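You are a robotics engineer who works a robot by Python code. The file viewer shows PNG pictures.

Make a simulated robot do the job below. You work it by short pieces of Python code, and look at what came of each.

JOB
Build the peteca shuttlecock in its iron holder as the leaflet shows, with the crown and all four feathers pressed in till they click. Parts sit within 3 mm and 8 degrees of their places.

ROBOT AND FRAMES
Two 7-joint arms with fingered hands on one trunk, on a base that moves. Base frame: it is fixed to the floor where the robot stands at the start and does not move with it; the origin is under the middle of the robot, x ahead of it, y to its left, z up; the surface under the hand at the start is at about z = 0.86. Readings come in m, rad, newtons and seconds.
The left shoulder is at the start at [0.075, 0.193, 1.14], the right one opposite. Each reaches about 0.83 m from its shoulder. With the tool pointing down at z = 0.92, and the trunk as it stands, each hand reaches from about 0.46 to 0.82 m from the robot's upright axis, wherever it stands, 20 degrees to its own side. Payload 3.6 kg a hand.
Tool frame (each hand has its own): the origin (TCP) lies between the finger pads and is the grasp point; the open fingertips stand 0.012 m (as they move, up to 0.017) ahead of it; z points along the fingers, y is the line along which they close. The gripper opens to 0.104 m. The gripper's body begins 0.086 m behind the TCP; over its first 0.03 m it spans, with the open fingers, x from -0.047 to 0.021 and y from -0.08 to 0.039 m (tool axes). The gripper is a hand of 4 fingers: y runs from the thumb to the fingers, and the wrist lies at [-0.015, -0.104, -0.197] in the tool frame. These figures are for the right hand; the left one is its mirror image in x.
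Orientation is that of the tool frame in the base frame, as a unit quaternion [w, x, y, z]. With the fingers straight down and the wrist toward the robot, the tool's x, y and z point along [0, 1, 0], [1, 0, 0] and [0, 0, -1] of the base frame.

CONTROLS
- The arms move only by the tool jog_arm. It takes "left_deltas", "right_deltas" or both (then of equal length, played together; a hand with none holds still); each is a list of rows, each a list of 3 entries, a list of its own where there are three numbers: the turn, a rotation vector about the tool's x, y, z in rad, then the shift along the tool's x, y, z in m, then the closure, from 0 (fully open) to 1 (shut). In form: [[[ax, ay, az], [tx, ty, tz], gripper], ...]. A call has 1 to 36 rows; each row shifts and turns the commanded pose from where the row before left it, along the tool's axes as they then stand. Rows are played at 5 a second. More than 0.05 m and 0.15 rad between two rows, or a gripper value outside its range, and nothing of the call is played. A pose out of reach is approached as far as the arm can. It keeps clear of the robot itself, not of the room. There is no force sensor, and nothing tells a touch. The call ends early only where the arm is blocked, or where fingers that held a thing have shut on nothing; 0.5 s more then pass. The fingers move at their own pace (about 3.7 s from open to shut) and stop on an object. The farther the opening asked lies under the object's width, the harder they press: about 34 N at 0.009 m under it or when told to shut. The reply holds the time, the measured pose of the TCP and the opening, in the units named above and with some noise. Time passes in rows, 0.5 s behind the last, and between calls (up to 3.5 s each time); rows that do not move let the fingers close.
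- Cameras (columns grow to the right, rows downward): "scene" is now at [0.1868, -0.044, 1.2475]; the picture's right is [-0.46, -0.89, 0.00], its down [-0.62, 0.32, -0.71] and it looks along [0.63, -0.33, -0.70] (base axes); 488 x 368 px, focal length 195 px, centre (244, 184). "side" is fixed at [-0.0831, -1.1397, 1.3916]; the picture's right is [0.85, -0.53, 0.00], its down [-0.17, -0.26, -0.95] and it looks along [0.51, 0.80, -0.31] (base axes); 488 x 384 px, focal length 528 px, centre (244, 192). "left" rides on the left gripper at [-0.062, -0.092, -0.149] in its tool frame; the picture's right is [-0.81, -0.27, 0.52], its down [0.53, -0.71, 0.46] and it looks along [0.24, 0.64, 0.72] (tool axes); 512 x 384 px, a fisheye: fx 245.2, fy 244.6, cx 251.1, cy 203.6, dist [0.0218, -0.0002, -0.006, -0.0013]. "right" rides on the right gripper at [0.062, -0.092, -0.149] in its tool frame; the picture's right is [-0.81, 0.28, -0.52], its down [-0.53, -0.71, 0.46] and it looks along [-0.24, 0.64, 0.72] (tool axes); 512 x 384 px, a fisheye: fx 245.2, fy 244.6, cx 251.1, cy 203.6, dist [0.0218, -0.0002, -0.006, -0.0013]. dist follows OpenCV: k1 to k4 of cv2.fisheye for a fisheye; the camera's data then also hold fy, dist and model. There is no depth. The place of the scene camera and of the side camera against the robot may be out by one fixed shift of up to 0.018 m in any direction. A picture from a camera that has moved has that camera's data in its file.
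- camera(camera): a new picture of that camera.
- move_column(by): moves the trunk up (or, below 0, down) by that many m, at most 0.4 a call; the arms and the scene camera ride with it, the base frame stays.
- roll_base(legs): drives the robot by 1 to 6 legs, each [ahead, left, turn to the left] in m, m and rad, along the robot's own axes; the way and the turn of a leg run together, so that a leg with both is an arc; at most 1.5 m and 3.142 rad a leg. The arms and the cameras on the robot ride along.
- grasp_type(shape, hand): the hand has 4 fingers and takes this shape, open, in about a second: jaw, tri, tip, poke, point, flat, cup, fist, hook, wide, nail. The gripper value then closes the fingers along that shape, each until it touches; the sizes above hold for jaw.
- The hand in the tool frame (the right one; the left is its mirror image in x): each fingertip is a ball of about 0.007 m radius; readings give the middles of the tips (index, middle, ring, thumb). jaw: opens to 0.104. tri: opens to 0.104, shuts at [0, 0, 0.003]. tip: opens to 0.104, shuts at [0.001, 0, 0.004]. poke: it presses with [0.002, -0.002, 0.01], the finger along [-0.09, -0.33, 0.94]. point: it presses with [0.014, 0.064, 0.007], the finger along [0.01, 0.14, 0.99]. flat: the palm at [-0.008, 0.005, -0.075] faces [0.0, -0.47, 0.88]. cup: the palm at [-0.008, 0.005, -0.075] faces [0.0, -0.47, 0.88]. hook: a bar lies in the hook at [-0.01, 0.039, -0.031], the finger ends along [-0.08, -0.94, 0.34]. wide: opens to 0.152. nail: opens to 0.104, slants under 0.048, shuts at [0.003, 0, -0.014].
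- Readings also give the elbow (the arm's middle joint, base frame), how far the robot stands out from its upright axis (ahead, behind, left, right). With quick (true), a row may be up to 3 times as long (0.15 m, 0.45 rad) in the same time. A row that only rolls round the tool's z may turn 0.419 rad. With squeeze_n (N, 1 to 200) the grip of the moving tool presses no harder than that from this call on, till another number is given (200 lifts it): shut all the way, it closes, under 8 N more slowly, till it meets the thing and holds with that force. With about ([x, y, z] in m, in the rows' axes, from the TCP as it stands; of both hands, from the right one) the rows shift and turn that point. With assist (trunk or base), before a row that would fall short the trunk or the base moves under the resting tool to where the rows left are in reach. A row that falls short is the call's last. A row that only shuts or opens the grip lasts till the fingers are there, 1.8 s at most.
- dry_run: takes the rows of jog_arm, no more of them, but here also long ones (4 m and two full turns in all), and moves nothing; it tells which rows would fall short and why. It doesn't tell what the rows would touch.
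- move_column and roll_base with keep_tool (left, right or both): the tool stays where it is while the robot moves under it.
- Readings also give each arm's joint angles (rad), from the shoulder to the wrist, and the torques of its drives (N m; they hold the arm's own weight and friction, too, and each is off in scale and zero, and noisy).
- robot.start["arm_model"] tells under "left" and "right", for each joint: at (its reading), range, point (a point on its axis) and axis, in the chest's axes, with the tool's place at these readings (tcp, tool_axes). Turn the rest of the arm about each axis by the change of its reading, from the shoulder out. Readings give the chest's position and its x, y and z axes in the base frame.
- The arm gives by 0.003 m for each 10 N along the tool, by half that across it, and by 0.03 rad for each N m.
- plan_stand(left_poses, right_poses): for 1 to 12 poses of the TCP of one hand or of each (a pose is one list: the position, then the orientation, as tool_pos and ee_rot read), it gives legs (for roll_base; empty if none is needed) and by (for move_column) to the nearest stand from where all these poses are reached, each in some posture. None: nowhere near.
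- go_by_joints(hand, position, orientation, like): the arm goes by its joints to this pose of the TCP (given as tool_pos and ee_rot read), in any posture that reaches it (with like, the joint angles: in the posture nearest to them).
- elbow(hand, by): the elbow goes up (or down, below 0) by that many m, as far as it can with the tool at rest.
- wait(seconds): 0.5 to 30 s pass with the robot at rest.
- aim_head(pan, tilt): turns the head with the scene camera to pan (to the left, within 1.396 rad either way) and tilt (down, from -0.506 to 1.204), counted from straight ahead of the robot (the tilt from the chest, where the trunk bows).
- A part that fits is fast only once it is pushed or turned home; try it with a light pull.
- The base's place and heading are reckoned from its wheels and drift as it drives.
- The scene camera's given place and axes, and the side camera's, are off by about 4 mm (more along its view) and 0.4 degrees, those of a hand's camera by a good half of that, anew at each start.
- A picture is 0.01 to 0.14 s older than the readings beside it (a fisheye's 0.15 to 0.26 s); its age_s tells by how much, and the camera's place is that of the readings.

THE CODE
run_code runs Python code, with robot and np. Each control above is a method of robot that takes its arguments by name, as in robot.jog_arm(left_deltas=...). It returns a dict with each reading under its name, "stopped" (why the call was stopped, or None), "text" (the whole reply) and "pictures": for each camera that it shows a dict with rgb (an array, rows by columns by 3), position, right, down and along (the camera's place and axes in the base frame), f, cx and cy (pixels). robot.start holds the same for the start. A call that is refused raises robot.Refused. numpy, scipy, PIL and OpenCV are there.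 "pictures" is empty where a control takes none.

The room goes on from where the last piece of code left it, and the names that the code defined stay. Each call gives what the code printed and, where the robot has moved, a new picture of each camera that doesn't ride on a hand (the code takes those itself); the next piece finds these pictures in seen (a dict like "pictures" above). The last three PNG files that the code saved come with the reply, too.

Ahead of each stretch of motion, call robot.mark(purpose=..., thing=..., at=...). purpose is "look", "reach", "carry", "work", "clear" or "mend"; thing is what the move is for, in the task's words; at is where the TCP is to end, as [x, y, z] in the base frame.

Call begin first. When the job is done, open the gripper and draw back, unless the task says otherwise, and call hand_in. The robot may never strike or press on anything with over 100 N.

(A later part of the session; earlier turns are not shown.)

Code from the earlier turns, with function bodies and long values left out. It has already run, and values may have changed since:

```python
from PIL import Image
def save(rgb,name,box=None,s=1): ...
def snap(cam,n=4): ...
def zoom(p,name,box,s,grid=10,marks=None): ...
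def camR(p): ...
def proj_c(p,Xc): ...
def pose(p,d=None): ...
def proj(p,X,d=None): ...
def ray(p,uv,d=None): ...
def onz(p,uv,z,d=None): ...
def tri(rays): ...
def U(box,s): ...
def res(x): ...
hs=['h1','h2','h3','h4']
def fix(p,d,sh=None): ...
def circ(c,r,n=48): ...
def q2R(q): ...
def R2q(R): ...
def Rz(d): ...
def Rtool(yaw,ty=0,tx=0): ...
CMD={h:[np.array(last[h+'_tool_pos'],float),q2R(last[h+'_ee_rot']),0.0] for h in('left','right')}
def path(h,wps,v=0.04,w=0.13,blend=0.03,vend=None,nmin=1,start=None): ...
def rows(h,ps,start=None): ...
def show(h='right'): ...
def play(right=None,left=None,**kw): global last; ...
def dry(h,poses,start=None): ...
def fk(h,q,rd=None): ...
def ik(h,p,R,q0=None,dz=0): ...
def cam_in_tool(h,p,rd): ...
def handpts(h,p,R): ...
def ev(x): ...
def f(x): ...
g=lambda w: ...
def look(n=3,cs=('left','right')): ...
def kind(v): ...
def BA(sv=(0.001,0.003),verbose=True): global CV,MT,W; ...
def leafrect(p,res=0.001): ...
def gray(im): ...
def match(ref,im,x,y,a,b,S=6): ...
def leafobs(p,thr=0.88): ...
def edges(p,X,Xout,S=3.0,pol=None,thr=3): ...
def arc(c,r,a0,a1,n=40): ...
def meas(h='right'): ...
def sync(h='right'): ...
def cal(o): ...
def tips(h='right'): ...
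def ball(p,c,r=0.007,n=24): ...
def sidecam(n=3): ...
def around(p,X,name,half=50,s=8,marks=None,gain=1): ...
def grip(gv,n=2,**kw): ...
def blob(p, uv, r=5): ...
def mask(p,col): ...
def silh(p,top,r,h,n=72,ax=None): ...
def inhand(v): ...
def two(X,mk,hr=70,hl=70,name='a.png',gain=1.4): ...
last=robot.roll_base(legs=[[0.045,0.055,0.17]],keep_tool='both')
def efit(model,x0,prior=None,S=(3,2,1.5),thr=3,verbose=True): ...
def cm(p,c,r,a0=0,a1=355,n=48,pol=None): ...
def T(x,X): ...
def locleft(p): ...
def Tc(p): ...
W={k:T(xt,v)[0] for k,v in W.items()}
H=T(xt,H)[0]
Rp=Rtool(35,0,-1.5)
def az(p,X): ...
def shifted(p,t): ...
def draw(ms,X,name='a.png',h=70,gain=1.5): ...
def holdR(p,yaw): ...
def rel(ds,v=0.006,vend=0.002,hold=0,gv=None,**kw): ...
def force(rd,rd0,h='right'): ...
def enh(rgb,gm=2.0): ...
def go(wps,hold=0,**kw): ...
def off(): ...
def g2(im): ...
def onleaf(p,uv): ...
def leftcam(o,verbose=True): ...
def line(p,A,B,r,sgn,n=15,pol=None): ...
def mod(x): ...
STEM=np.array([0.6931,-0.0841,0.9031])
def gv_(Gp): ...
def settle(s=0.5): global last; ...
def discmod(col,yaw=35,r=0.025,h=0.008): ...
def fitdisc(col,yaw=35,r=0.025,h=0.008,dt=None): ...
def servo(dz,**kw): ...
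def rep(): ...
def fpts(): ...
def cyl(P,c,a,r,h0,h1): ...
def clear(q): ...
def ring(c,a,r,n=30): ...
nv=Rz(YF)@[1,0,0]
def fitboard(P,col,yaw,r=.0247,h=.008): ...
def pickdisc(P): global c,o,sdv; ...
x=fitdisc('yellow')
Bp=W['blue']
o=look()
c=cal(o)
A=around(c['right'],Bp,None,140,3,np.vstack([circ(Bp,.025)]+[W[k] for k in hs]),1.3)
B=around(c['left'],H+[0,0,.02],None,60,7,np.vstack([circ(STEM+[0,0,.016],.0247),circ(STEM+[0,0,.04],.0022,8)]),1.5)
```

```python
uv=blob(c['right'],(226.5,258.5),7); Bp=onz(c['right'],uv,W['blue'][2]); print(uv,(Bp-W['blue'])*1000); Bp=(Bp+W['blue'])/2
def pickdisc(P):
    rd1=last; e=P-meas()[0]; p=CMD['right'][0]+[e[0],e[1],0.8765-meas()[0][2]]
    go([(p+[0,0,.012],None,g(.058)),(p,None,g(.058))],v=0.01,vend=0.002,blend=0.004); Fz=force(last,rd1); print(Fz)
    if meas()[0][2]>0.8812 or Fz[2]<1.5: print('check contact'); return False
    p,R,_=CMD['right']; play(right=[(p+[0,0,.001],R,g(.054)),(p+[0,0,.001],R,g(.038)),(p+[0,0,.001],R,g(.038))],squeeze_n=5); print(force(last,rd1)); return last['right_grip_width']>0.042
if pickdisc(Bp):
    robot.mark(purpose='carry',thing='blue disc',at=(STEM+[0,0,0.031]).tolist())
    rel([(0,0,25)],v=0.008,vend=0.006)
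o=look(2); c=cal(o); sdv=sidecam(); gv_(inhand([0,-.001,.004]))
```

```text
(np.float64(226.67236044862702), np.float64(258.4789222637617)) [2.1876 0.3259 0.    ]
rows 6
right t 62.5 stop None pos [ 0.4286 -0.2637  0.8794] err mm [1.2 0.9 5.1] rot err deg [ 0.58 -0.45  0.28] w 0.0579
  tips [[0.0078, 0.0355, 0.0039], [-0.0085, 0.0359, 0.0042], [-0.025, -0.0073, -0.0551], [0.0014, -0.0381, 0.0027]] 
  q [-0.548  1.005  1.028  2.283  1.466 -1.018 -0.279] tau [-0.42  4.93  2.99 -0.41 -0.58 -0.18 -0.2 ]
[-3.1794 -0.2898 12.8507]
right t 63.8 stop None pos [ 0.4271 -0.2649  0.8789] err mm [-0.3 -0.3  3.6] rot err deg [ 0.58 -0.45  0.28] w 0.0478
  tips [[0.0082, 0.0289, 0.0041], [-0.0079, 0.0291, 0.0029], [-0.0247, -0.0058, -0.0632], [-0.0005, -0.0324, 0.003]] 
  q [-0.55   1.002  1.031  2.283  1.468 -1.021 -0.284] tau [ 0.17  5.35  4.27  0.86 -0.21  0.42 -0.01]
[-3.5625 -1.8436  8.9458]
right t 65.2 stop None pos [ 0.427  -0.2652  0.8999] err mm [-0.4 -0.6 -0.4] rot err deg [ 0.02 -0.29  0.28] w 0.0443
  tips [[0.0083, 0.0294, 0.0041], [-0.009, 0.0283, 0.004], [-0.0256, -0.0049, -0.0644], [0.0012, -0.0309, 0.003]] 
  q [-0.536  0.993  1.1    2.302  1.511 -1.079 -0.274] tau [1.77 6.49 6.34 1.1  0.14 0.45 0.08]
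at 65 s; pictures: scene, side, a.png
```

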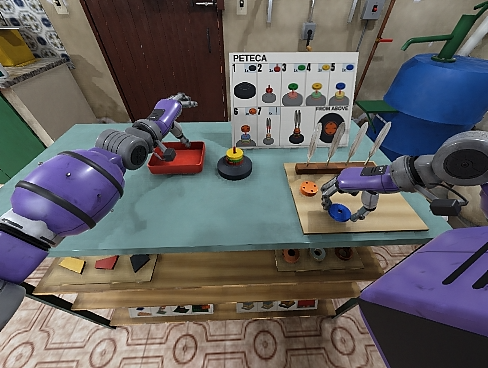

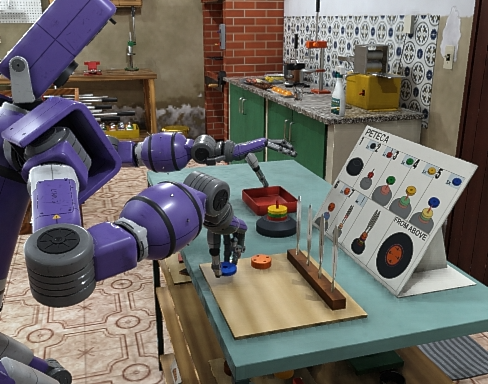

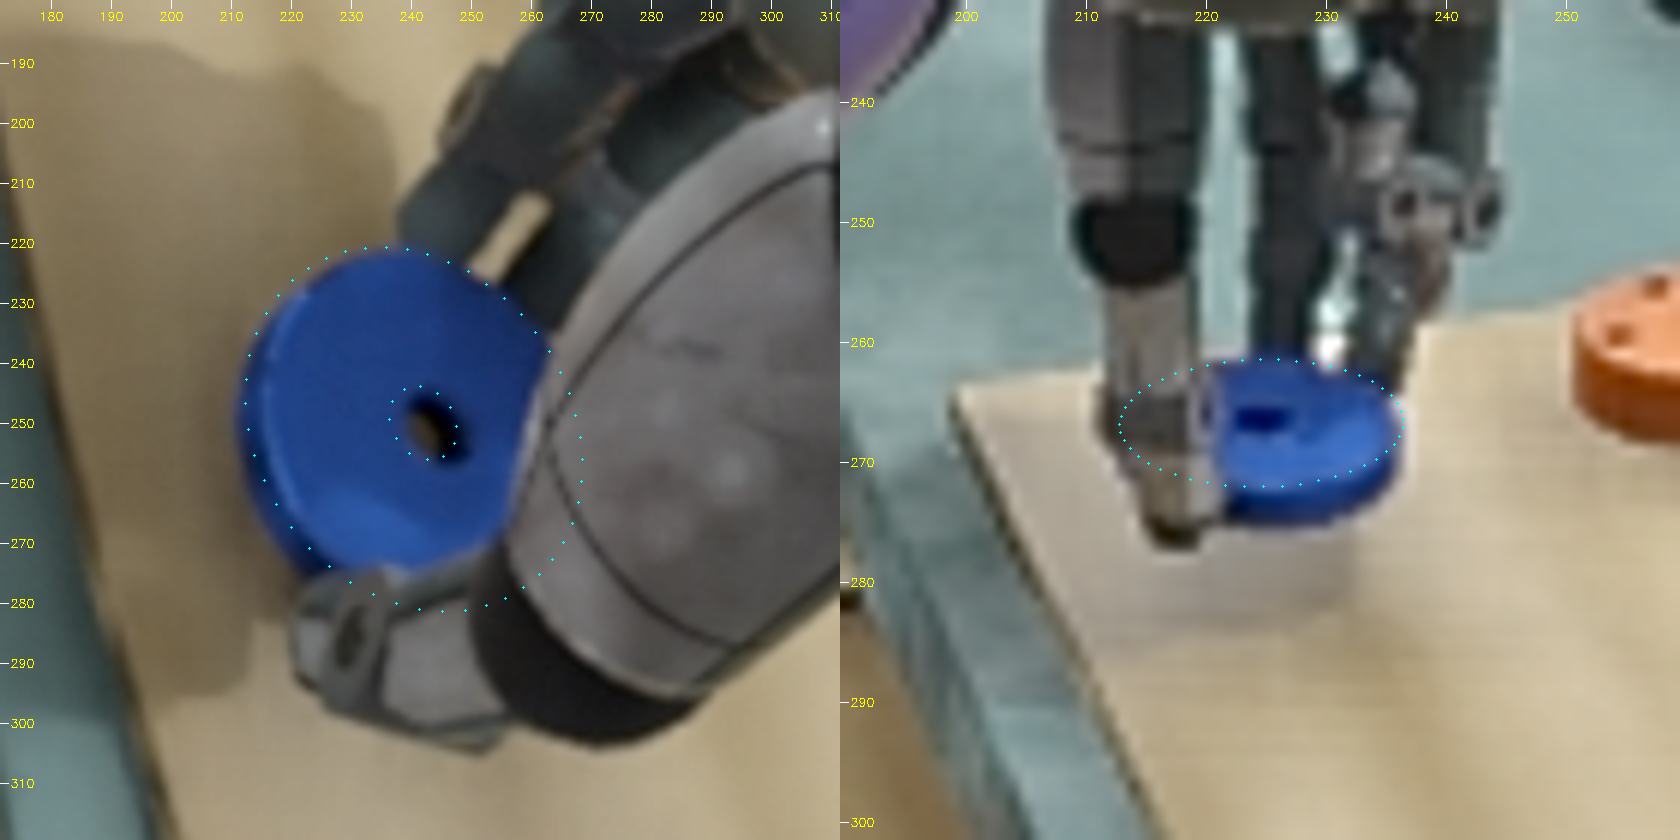

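```python
dt_=np.array([-0.0003,-0.0005,0.0035])
tg=STEM+[0,0,0.040+0.009+0.007]-Rp@dt_
p0=CMD['right'][0]
go([(p0+[0.02,0.025,0.045],None,None),([0.56,-0.16,0.976],None,None),(tg+[0,0,0.018],Rp,None),(tg,Rp,None)],v=0.035,blend=0.025,vend=0.003); settle(); show()
o=look(); c=cal(o); c['left']=leftcam(o); x=fitdisc('blue',h=0.0085)
```

```text
rows 15
right t 68.5 stop None pos [ 0.6929 -0.0853  0.9602] err mm [ 0.  -1.3 -2.4] rot err deg [ 0.06 -0.29  0.18] w 0.0427
  tips [[0.0078, 0.0285, 0.0038], [-0.0077, 0.0289, 0.0042], [-0.0256, -0.0049, -0.0644], [0.0, -0.0312, 0.0038]] 
  q [-0.7    2.197  1.108  1.56   1.672 -0.735  0.159] tau [11.23  3.31  7.43 -1.84 -0.07  0.58 -0.02]
right t 69.0 stop None pos [ 0.693  -0.0851  0.9606] err mm [ 0.1 -1.1 -2. ] rot err deg [ 0.06 -0.29  0.18] w 0.0427
  tips [[0.0078, 0.0285, 0.0038], [-0.0077, 0.0289, 0.0042], [-0.0256, -0.0049, -0.0644], [0.0, -0.0312, 0.0038]] 
  q [-0.7    2.197  1.108  1.562  1.672 -0.735  0.159] tau [11.57  2.61  7.48 -1.7  -0.13  0.52  0.04]
left cam 8 [-0.09  0.26 -0.57 -0.4   2.   -1.16] med 0.0376
efit [ 0.6935 -0.0861  0.9558 -0.0003  0.0007 -0.0009  0.0334 -0.0093 -0.0005] med px 0.105 n 194
offset from stem mm [ 0.78 -1.63 52.72] tilt [ 1.9 -0.5] in tool [-1.1 -0.3  4.8]
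at 69 s; pictures: scene, side, a.png
```

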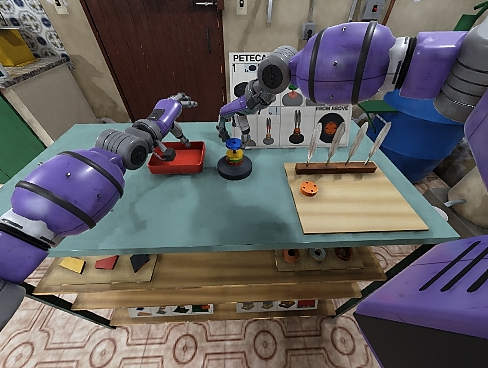

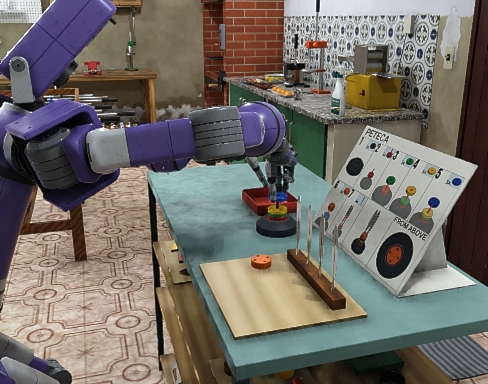

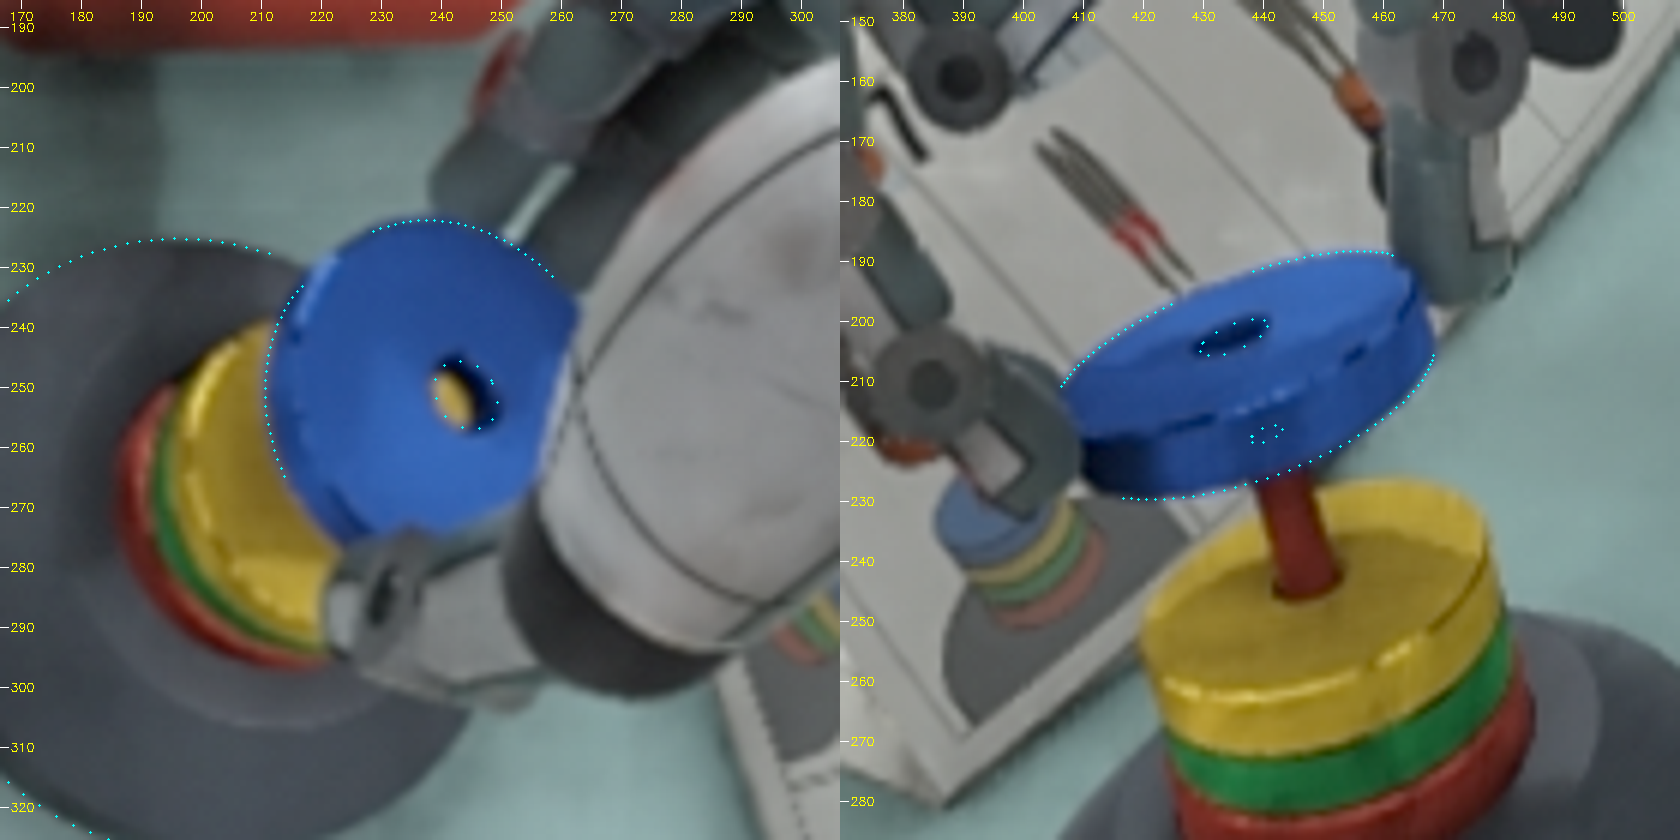

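```python
STEM[:2]=[0.6926,-0.0853]
goal=meas()[0]-(x[:3]-STEM); rd0=last
rel([(-0.9,0.6,-2.5),(0,0,-23.5)],v=0.004); rep()
o=look(2); c=cal(o); c['left']=leftcam(o); x=fitdisc('blue',h=0.0085)
```

```text
right t 70.9 stop None pos [ 0.6915 -0.0844  0.9346] err mm [-0.5 -1.  -2. ] rot err deg [ 0.06 -0.29  0.18] w 0.0429
  tips [[0.0078, 0.0285, 0.0038], [-0.0077, 0.0289, 0.0042], [-0.0256, -0.0049, -0.0644], [0.0006, -0.0305, 0.0038]] 
  q [-0.738  2.201  1.082  1.566  1.637 -0.675  0.18 ] tau [11.21  3.06  7.09 -1.68 -0.13  0.41  0.06]
rel to goal mm [-0.6 -0.1 26.7] F [-0.  -0.2  0.9]
left cam 11 [ 0.18  0.39 -0.28 -0.4   1.99 -1.58] med 0.052000000000000005
efit [ 0.6921 -0.0848  0.9324  0.0003 -0.0005  0.0016  0.0143 -0.0292 -0.0006] med px 0.18 n 188
offset from stem mm [-0.53  0.52 29.3 ] tilt [ 0.8 -1.7] in tool [-0.6  0.2  2.2]
at 71 s; pictures: scene, side, a.png
```

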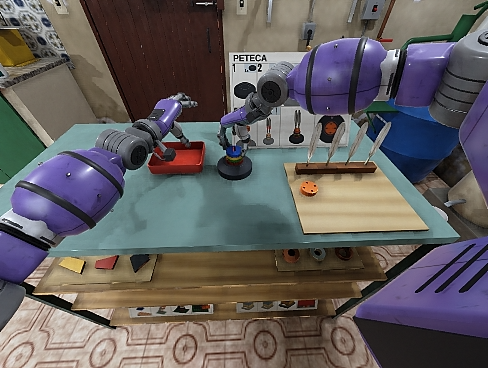

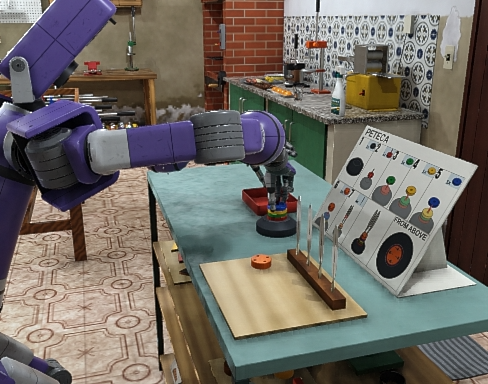

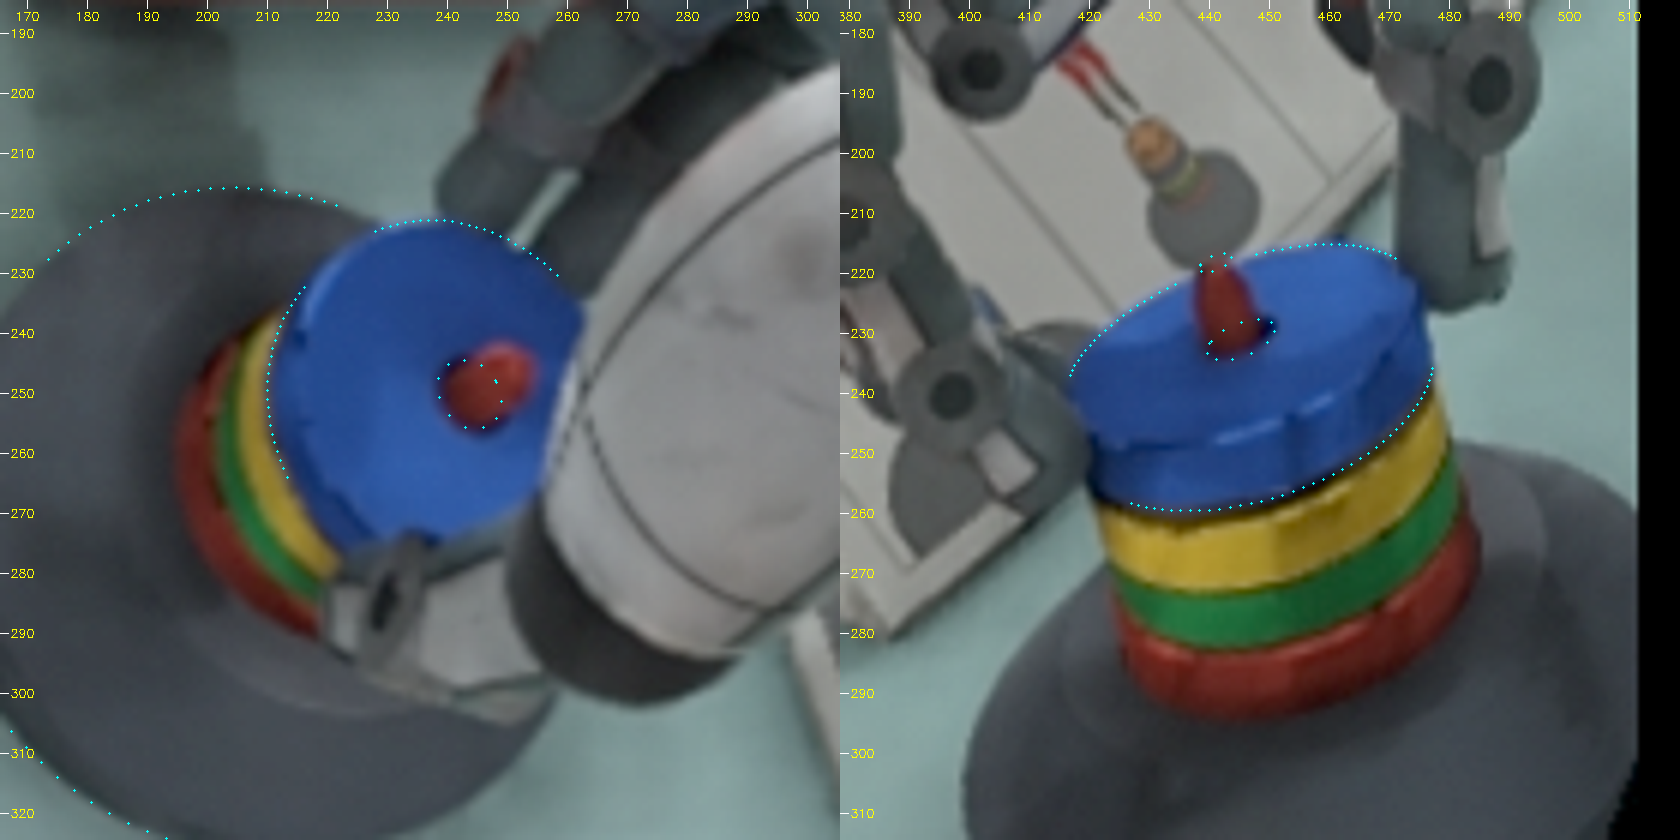

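```python
robot.mark(purpose='clear',thing='blue disc',at=(H+[0,0,0.09]).tolist())
grip(g(0.060),1)
Kp=np.mean([W[k] for k in hs],0); print(Kp,np.degrees(np.arctan2(*(W['h2']-W['h4'])[1::-1])),np.degrees(np.arctan2(*(W['h1']-W['h3'])[1::-1])),np.degrees(np.arctan2(*(W['f1']-W['f4'])[1::-1])))
robot.mark(purpose='reach',thing='crown',at=Kp.tolist())
Rk=Rtool(45,0,-1.0)
go([(CMD['right'][0]+[0,0,0.05],None,g(.060)),([0.56,-0.17,0.975],None,g(.058)),(Kp-0.01*nv+[0,0,0.06],Rk,None),(Kp+[0,0,0.028],None,None)],v=0.04,blend=0.02,vend=0.003); settle()
o=look(); c=cal(o); c['left']=leftcam(o); sdv=sidecam(); LSTACK=c['left']
A=around(c['right'],Kp,None,70,6,np.vstack([circ(Kp,.0225)]+[W[k] for k in hs]),1.3)
B=around(c['left'],H+[0,0,.02],None,60,7,np.vstack([circ(STEM+[0,0,.027],.0247),circ(STEM+[0,0,.04],.0022,8)]),1.5)
Image.fromarray(np.hstack([A,B])).save('a.png')
```

```text
right t 72.2 stop None pos [ 0.6915 -0.0844  0.9345] err mm [-0.5 -1.  -2.1] rot err deg [ 0.06 -0.29  0.18] w 0.0617
  tips [[0.0079, 0.0367, 0.0039], [-0.0079, 0.0373, 0.0037], [-0.0249, -0.0077, -0.0569], [0.0, -0.0401, 0.0026]] 
  q [-0.738  2.201  1.082  1.566  1.637 -0.675  0.18 ] tau [11.37  2.09  7.36 -1.6  -0.14  0.51  0.03]
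[ 0.5293 -0.2507  0.8832] -5.781591027952866 84.3539471102125 74.19866144179767
rows 13
right t 75.2 stop None pos [ 0.5265 -0.2508  0.9113] err mm [-2.8 -0.1  0.1] rot err deg [ 0.59 -0.08  0.18] w 0.0575
  tips [[0.008, 0.0366, 0.0042], [-0.0094, 0.0362, 0.0035], [-0.025, -0.0072, -0.0564], [0.0001, -0.0369, 0.0022]] 
  q [-0.522  1.44   0.984  1.953  1.744 -0.927 -0.44 ] tau [4.99 6.29 7.33 0.34 0.07 0.51 0.1 ]
left cam 13 [ 0.19 -0.02 -0.51 -1.29  1.68 -0.98] med 0.044000000000000004
at 76 s; pictures: scene, side, a.png
```

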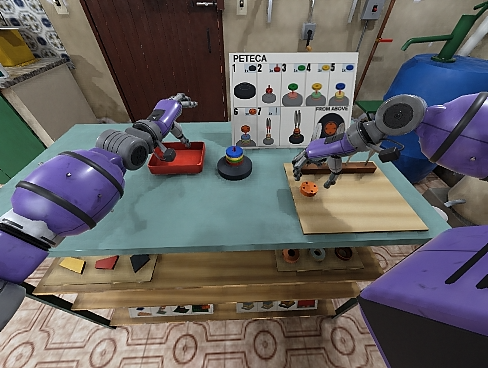

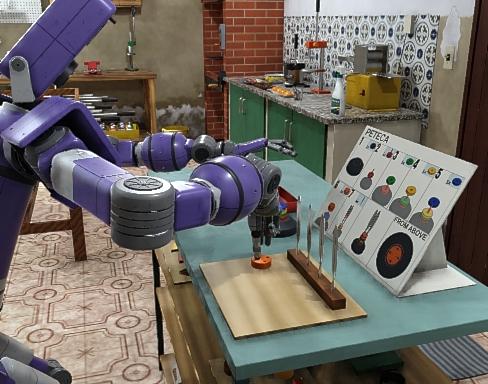

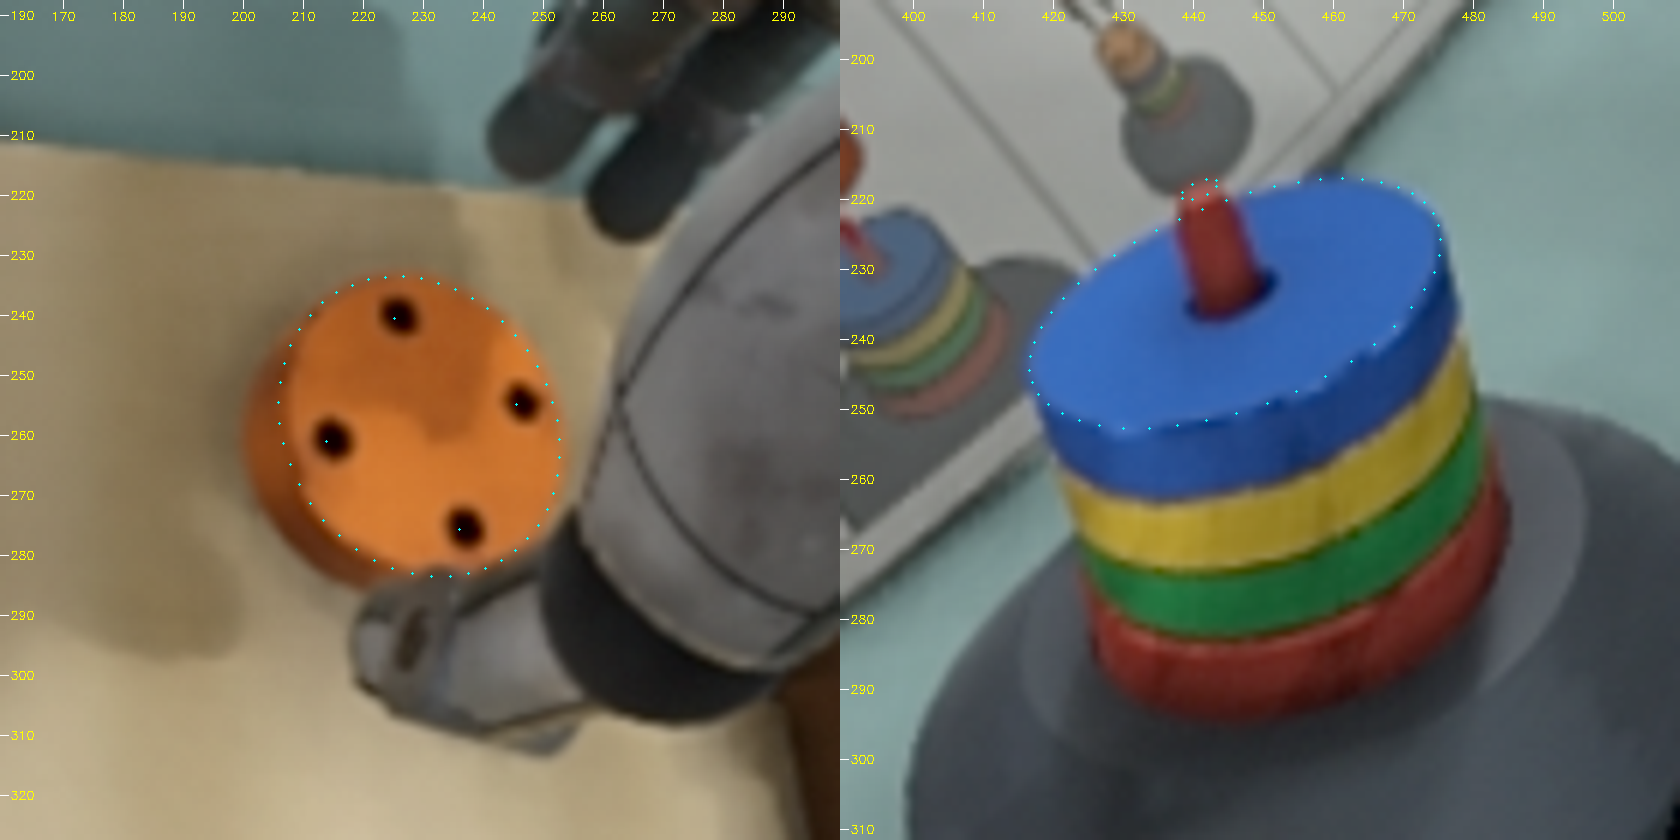

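```python
hu=[blob(c['right'],proj(c['right'],W[k])[0],5) for k in hs]; K2=np.mean([onz(c['right'],u,Kp[2]) for u in hu],0); print((K2-Kp)*1000)
P=(K2+Kp)/2; rd1=last; e=P-meas()[0]; p=CMD['right'][0]+[e[0],e[1],0.8830-meas()[0][2]]
go([(p+[0,0,.014],None,g(.056)),(p,None,g(.054))],v=0.01,vend=0.002,blend=0.004); print(force(last,rd1))
grip(g(.028),2,squeeze_n=20); print(force(last,rd1))
o=look(2); c=cal(o); sdv=sidecam(); gv_(Kp)
```

```text
[ 1.1223 -0.1521  0.    ]
rows 6
right t 77.3 stop None pos [ 0.533  -0.2501  0.8828] err mm [0.3 0.7 0.1] rot err deg [ 0.59 -0.08  0.18] w 0.0541
  tips [[0.0078, 0.0337, 0.004], [-0.0087, 0.0343, 0.0042], [-0.025, -0.0072, -0.0564], [-0.0002, -0.0352, 0.0025]] 
  q [-0.552  1.468  0.909  1.922  1.747 -0.824 -0.475] tau [5.29 5.89 7.32 0.35 0.15 0.44 0.05]
[ 0.0938  0.0684 -0.0568]
right t 78.6 stop None pos [ 0.533  -0.2501  0.8828] err mm [0.3 0.7 0.1] rot err deg [ 0.59 -0.08  0.18] w 0.039
  tips [[0.008, 0.0279, 0.0037], [-0.0089, 0.0255, 0.0028], [-0.0252, -0.0076, -0.0614], [0.0001, -0.0271, 0.0029]] 
  q [-0.552  1.468  0.909  1.922  1.747 -0.824 -0.475] tau [5.39 6.6  7.31 0.17 0.16 0.44 0.02]
[-0.1576 -0.1548  0.1026]
at 79 s; pictures: scene, side, a.png
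```

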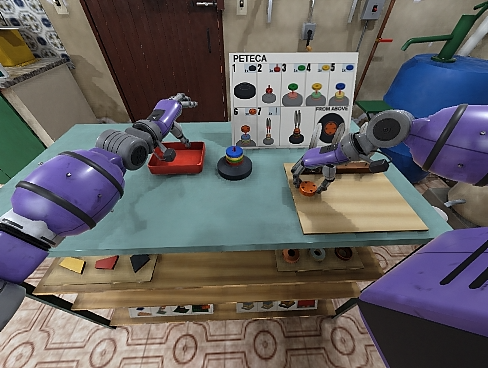

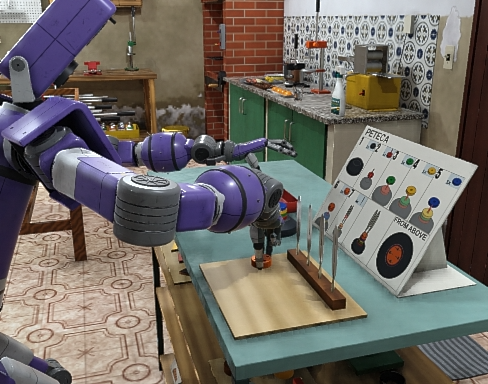

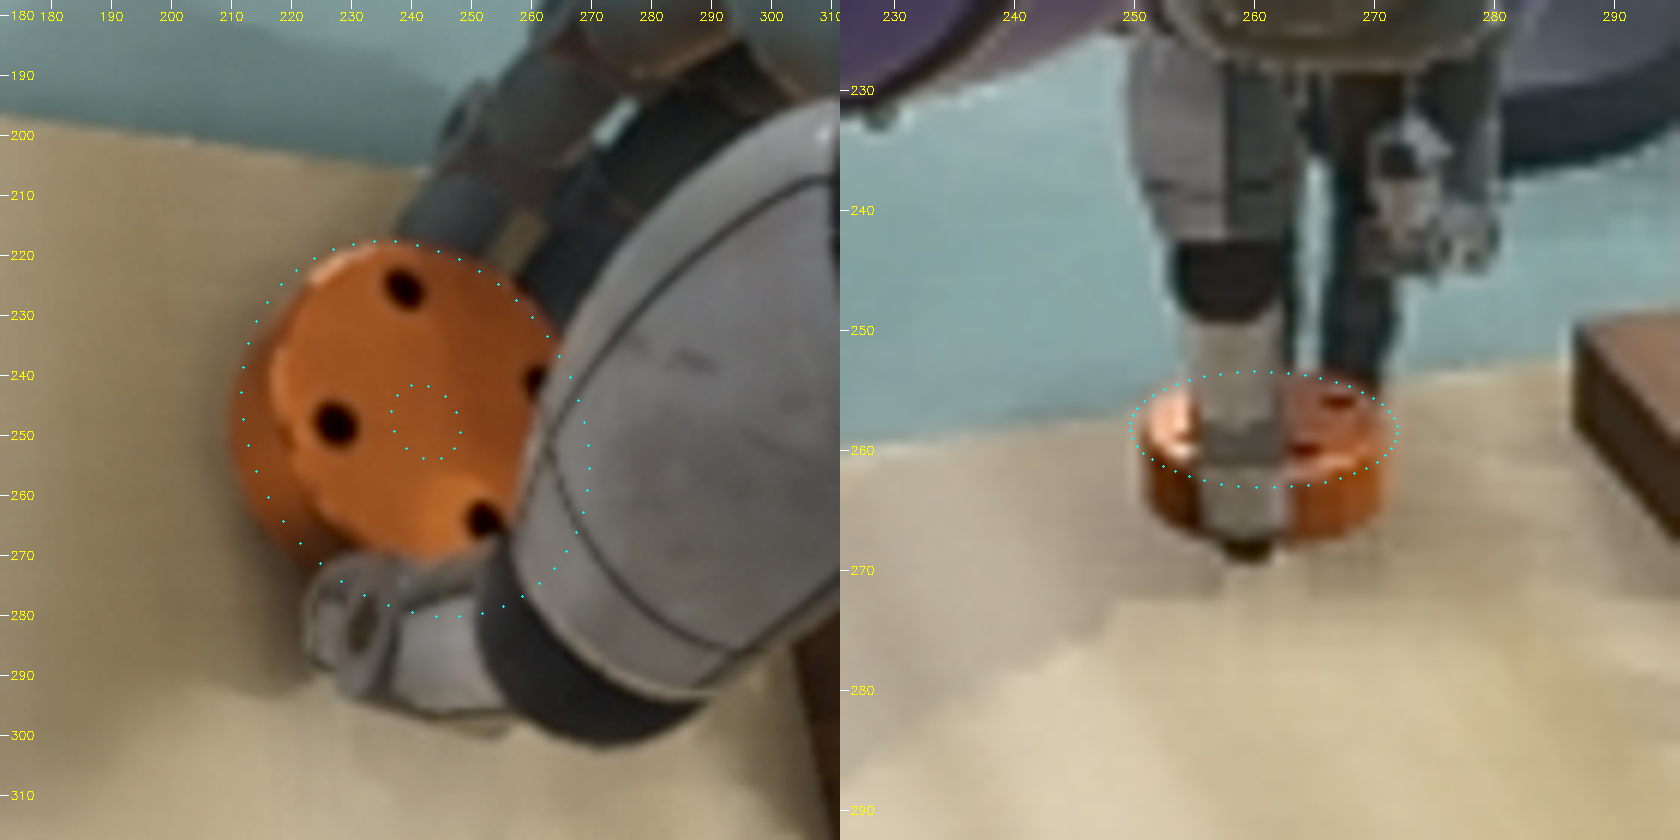

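```python
robot.mark(purpose='carry',thing='crown',at=(STEM+[0,0,0.043]).tolist())
Rkp=Rtool(35,0,-0.55); dt_=np.array([0,0.001,-0.0005])
tg=STEM+[0,0.0005,0.040+0.016+0.008]-Rkp@dt_
p0=CMD['right'][0]
go([(p0+[0,0.005,0.045],None,None),([0.58,-0.16,0.975],None,None),(tg+[0,0,0.018],Rkp,None),(tg,Rkp,None)],v=0.035,blend=0.022,vend=0.003); settle(); show()
o=look(); c=cal(o); c['left']=leftcam(o); x=fitdisc('orange',r=0.022,h=0.0155)
```

```text
rows 13
right t 81.7 stop None pos [ 0.6929 -0.0868  0.9644] err mm [ 1.1 -1.4 -2.2] rot err deg [ 0.6  -0.15  0.03] w 0.0398
  tips [[0.0094, 0.0283, 0.004], [-0.0089, 0.0255, 0.0028], [-0.0252, -0.0045, -0.0666], [0.0001, -0.0271, 0.0029]] 
  q [-0.644  2.222  1.037  1.548  1.733 -0.731  0.134] tau [11.44  2.73  7.29 -1.65 -0.14  0.53  0.06]
right t 82.2 stop None pos [ 0.6929 -0.0867  0.9645] err mm [ 1.1 -1.3 -2.1] rot err deg [ 0.6  -0.15  0.03] w 0.0401
  tips [[0.0079, 0.0281, 0.0037], [-0.0089, 0.0255, 0.0028], [-0.0252, -0.0045, -0.0666], [-0.0006, -0.0268, 0.0018]] 
  q [-0.644  2.222  1.037  1.548  1.733 -0.731  0.134] tau [11.55  3.01  7.31 -1.96 -0.1   0.5   0.03]
left cam 8 [-0.57 -0.15 -0.69 -1.56  3.02 -1.11] med 0.06
efit [ 0.6905 -0.0834  0.9665  0.0012 -0.0006 -0.0015 -0.0278 -0.018   0.0002] med px 0.11 n 194
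offset from stem mm [-2.09  1.94 63.42] tilt [-1.6 -1. ] in tool [ 4.1 -0.  -2. ]
at 82 s; pictures: scene, side, a.png
```

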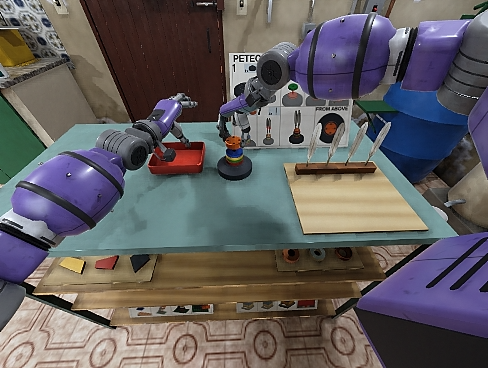

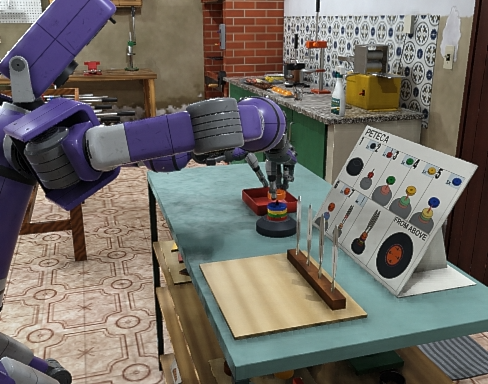

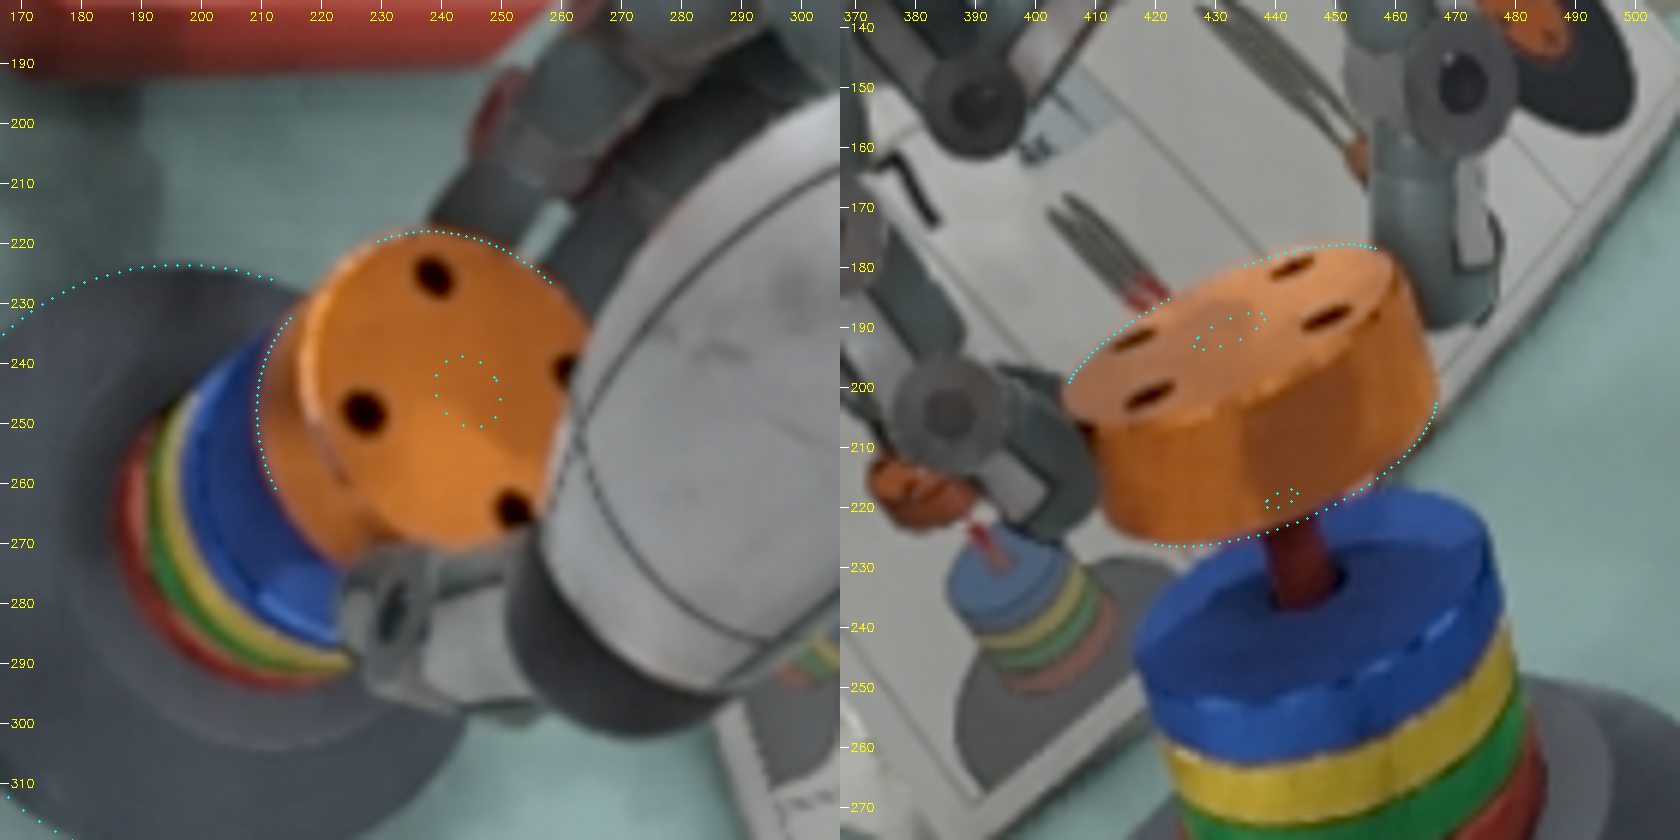

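```python
goal=meas()[0]-(x[:3]-STEM)+[-0.0002,0.0004,0]; rd0=last; dt_=np.array([.0038,0,-.0018])
servo(-5,v=0.003); rep()
servo(-9,v=0.003); rep(); settle(); rep()
o=look(2); c=cal(o); c['left']=leftcam(o); x=fitdisc('orange',r=0.022,h=0.0155)
```

```text
right t 83.3 stop None pos [ 0.6938 -0.0875  0.9597] err mm [ 0.1 -0.6 -1.9] rot err deg [ 0.6  -0.15  0.03] w 0.0401
  tips [[0.0079, 0.0281, 0.0037], [-0.0089, 0.0255, 0.0028], [-0.0252, -0.0045, -0.0666], [-0.0006, -0.0268, 0.0018]] 
  q [-0.658  2.225  1.035  1.536  1.737 -0.719  0.126] tau [11.24  3.49  7.28 -2.09 -0.13  0.58  0.01]
rel to goal mm [-1.   0.7 58.6] F [-0.9 -0.6  0.9]
right t 84.8 stop None pos [ 0.6939 -0.088   0.9497] err mm [-0.8 -0.3 -2.9] rot err deg [ 0.6  -0.15  0.03] w 0.0402
  tips [[0.0079, 0.0281, 0.0037], [-0.0086, 0.0265, 0.0031], [-0.0252, -0.0045, -0.0666], [-0.0006, -0.0268, 0.0018]] 
  q [-0.672  2.227  1.028  1.532  1.73  -0.702  0.126] tau [11.57  3.48  7.34 -2.05 -0.14  0.52  0.02]
rel to goal mm [-0.9  0.2 48.6] F [-0.4 -0.2  0.2]
rel to goal mm [-0.8  0.3 48.8] F [ 0.1  0.  -0.3]
left cam 10 [ 0.14  0.5  -0.45  0.1   1.85 -1.31] med 0.044800000000000006
efit [ 0.6936 -0.0851  0.9523  0.0003  0.0001 -0.0001 -0.0114 -0.0015  0.0003] med px 0.1125 n 184
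offset from stem mm [ 0.97  0.19 49.23] tilt [-0.7 -0.1] in tool [ 2.5  1.2 -2.4]
at 85 s; pictures: scene, side, a.png
```

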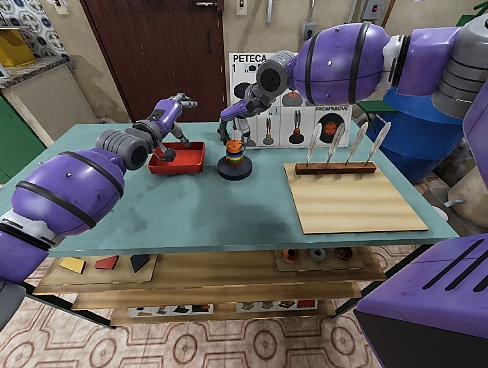

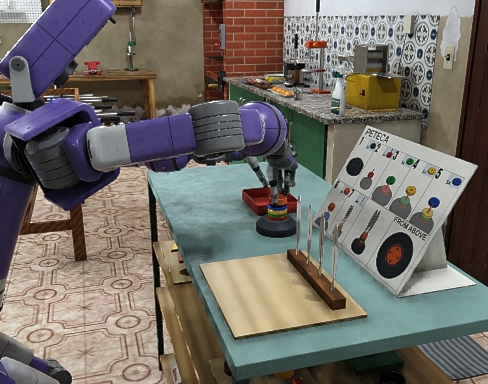

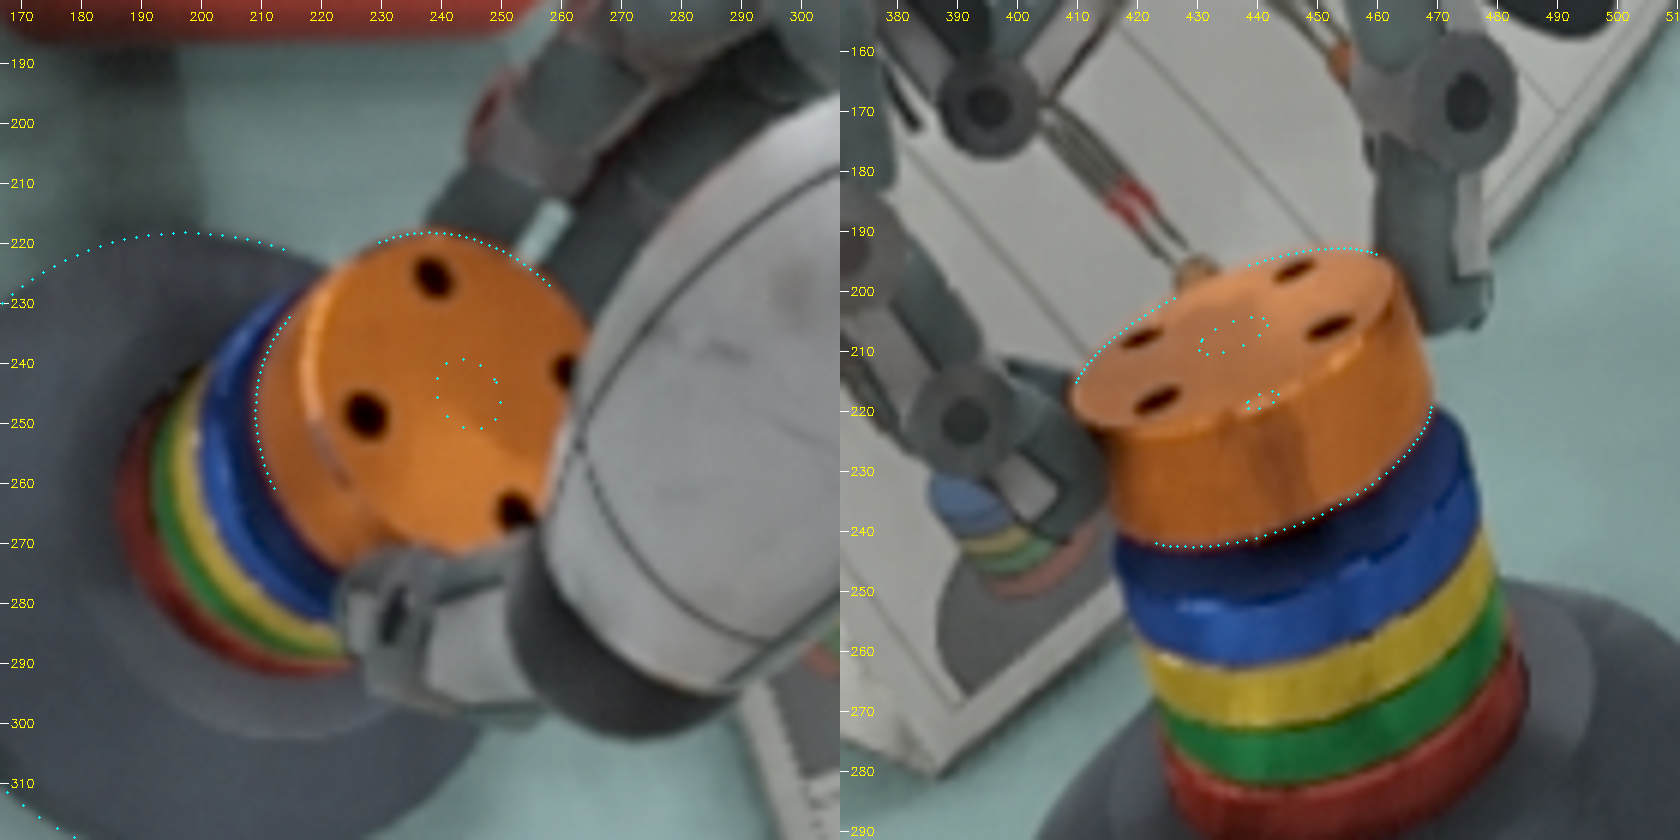

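```python
robot.mark(purpose='work',thing='crown',at=(goal+[0,0,0.043]).tolist())
rd0=last
rel([(-0.5,0,-9)],v=0.003); rep()
for i in range(3):
    if force(last,rd0)[2]>18: break
    rel([(0,0,-4)],v=0.003); rep()
o=look(2); c=cal(o); c['left']=leftcam(o); x=fitdisc('orange',r=0.022,h=0.0155)
```

```text
right t 87.0 stop None pos [ 0.6934 -0.0876  0.9438] err mm [-0.8  0.1  0.2] rot err deg [ 0.09 -0.15  0.18] w 0.0391
  tips [[0.0084, 0.0273, 0.0038], [-0.0088, 0.0258, 0.0026], [-0.0252, -0.0045, -0.0666], [0.0001, -0.0273, 0.0032]] 
  q [-0.682  2.227  1.021  1.538  1.717 -0.677  0.136] tau [ 9.78  2.93  5.66 -1.37 -0.21  0.37  0.03]
rel to goal mm [-1.4  0.6 42.7] F [-1.4 -0.6  4.4]
right t 88.0 stop None pos [ 0.6941 -0.0871  0.9429] err mm [-0.1  0.6  3.3] rot err deg [ 0.03 -0.25  0.18] w 0.0391
  tips [[0.0084, 0.0273, 0.0038], [-0.0088, 0.0258, 0.0026], [-0.0252, -0.0045, -0.0666], [0.0001, -0.0273, 0.0032]] 
  q [-0.684  2.227  1.019  1.538  1.714 -0.672  0.138] tau [ 8.18  2.45  4.24 -0.91 -0.2  -0.06 -0.13]
rel to goal mm [-0.7  1.1 41.8] F [-0.7 -0.   7.1]
right t 89.0 stop None pos [ 0.6943 -0.0867  0.9431] err mm [0.1 1.  7.5] rot err deg [-0.28 -0.35  0.18] w 0.0395
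  tips [[0.0065, 0.0266, 0.0037], [-0.0091, 0.0249, 0.003], [-0.0252, -0.0045, -0.0666], [0.0001, -0.0273, 0.0032]] 
  q [-0.686  2.227  1.018  1.538  1.712 -0.667  0.14 ] tau [ 5.89  2.74  2.44 -0.3  -0.17 -0.4  -0.16]
rel to goal mm [-0.5  1.5 42. ] F [-1.1 -0.8 11.6]
right t 89.8 stop None pos [ 0.6945 -0.0863  0.9424] err mm [ 0.3  1.4 10.8] rot err deg [-0.38 -0.29  0.18] w 0.0396
  tips [[0.0065, 0.0266, 0.0037], [-0.0091, 0.0249, 0.003], [-0.0252, -0.0045, -0.0666], [0.0001, -0.0273, 0.0032]] 
  q [-0.689  2.229  1.018  1.536  1.71  -0.661  0.14 ] tau [ 4.09  4.    1.29 -0.29 -0.33 -0.53 -0.09]
rel to goal mm [-0.3  1.9 41.3] F [-3.2 -2.  16. ]
left cam 10 [ 0.72 -1.15 -2.48 -0.37 -1.25  1.46] med 0.024
efit [ 0.6934 -0.0837  0.9464  0.0008 -0.      0.0002 -0.0247 -0.004   0.0002] med px 0.12 n 191
offset from stem mm [ 0.76  1.63 43.32] tilt [-1.4 -0.2] in tool [ 2.8  0.6 -4. ]
at 90 s; pictures: scene, side, a.png
```

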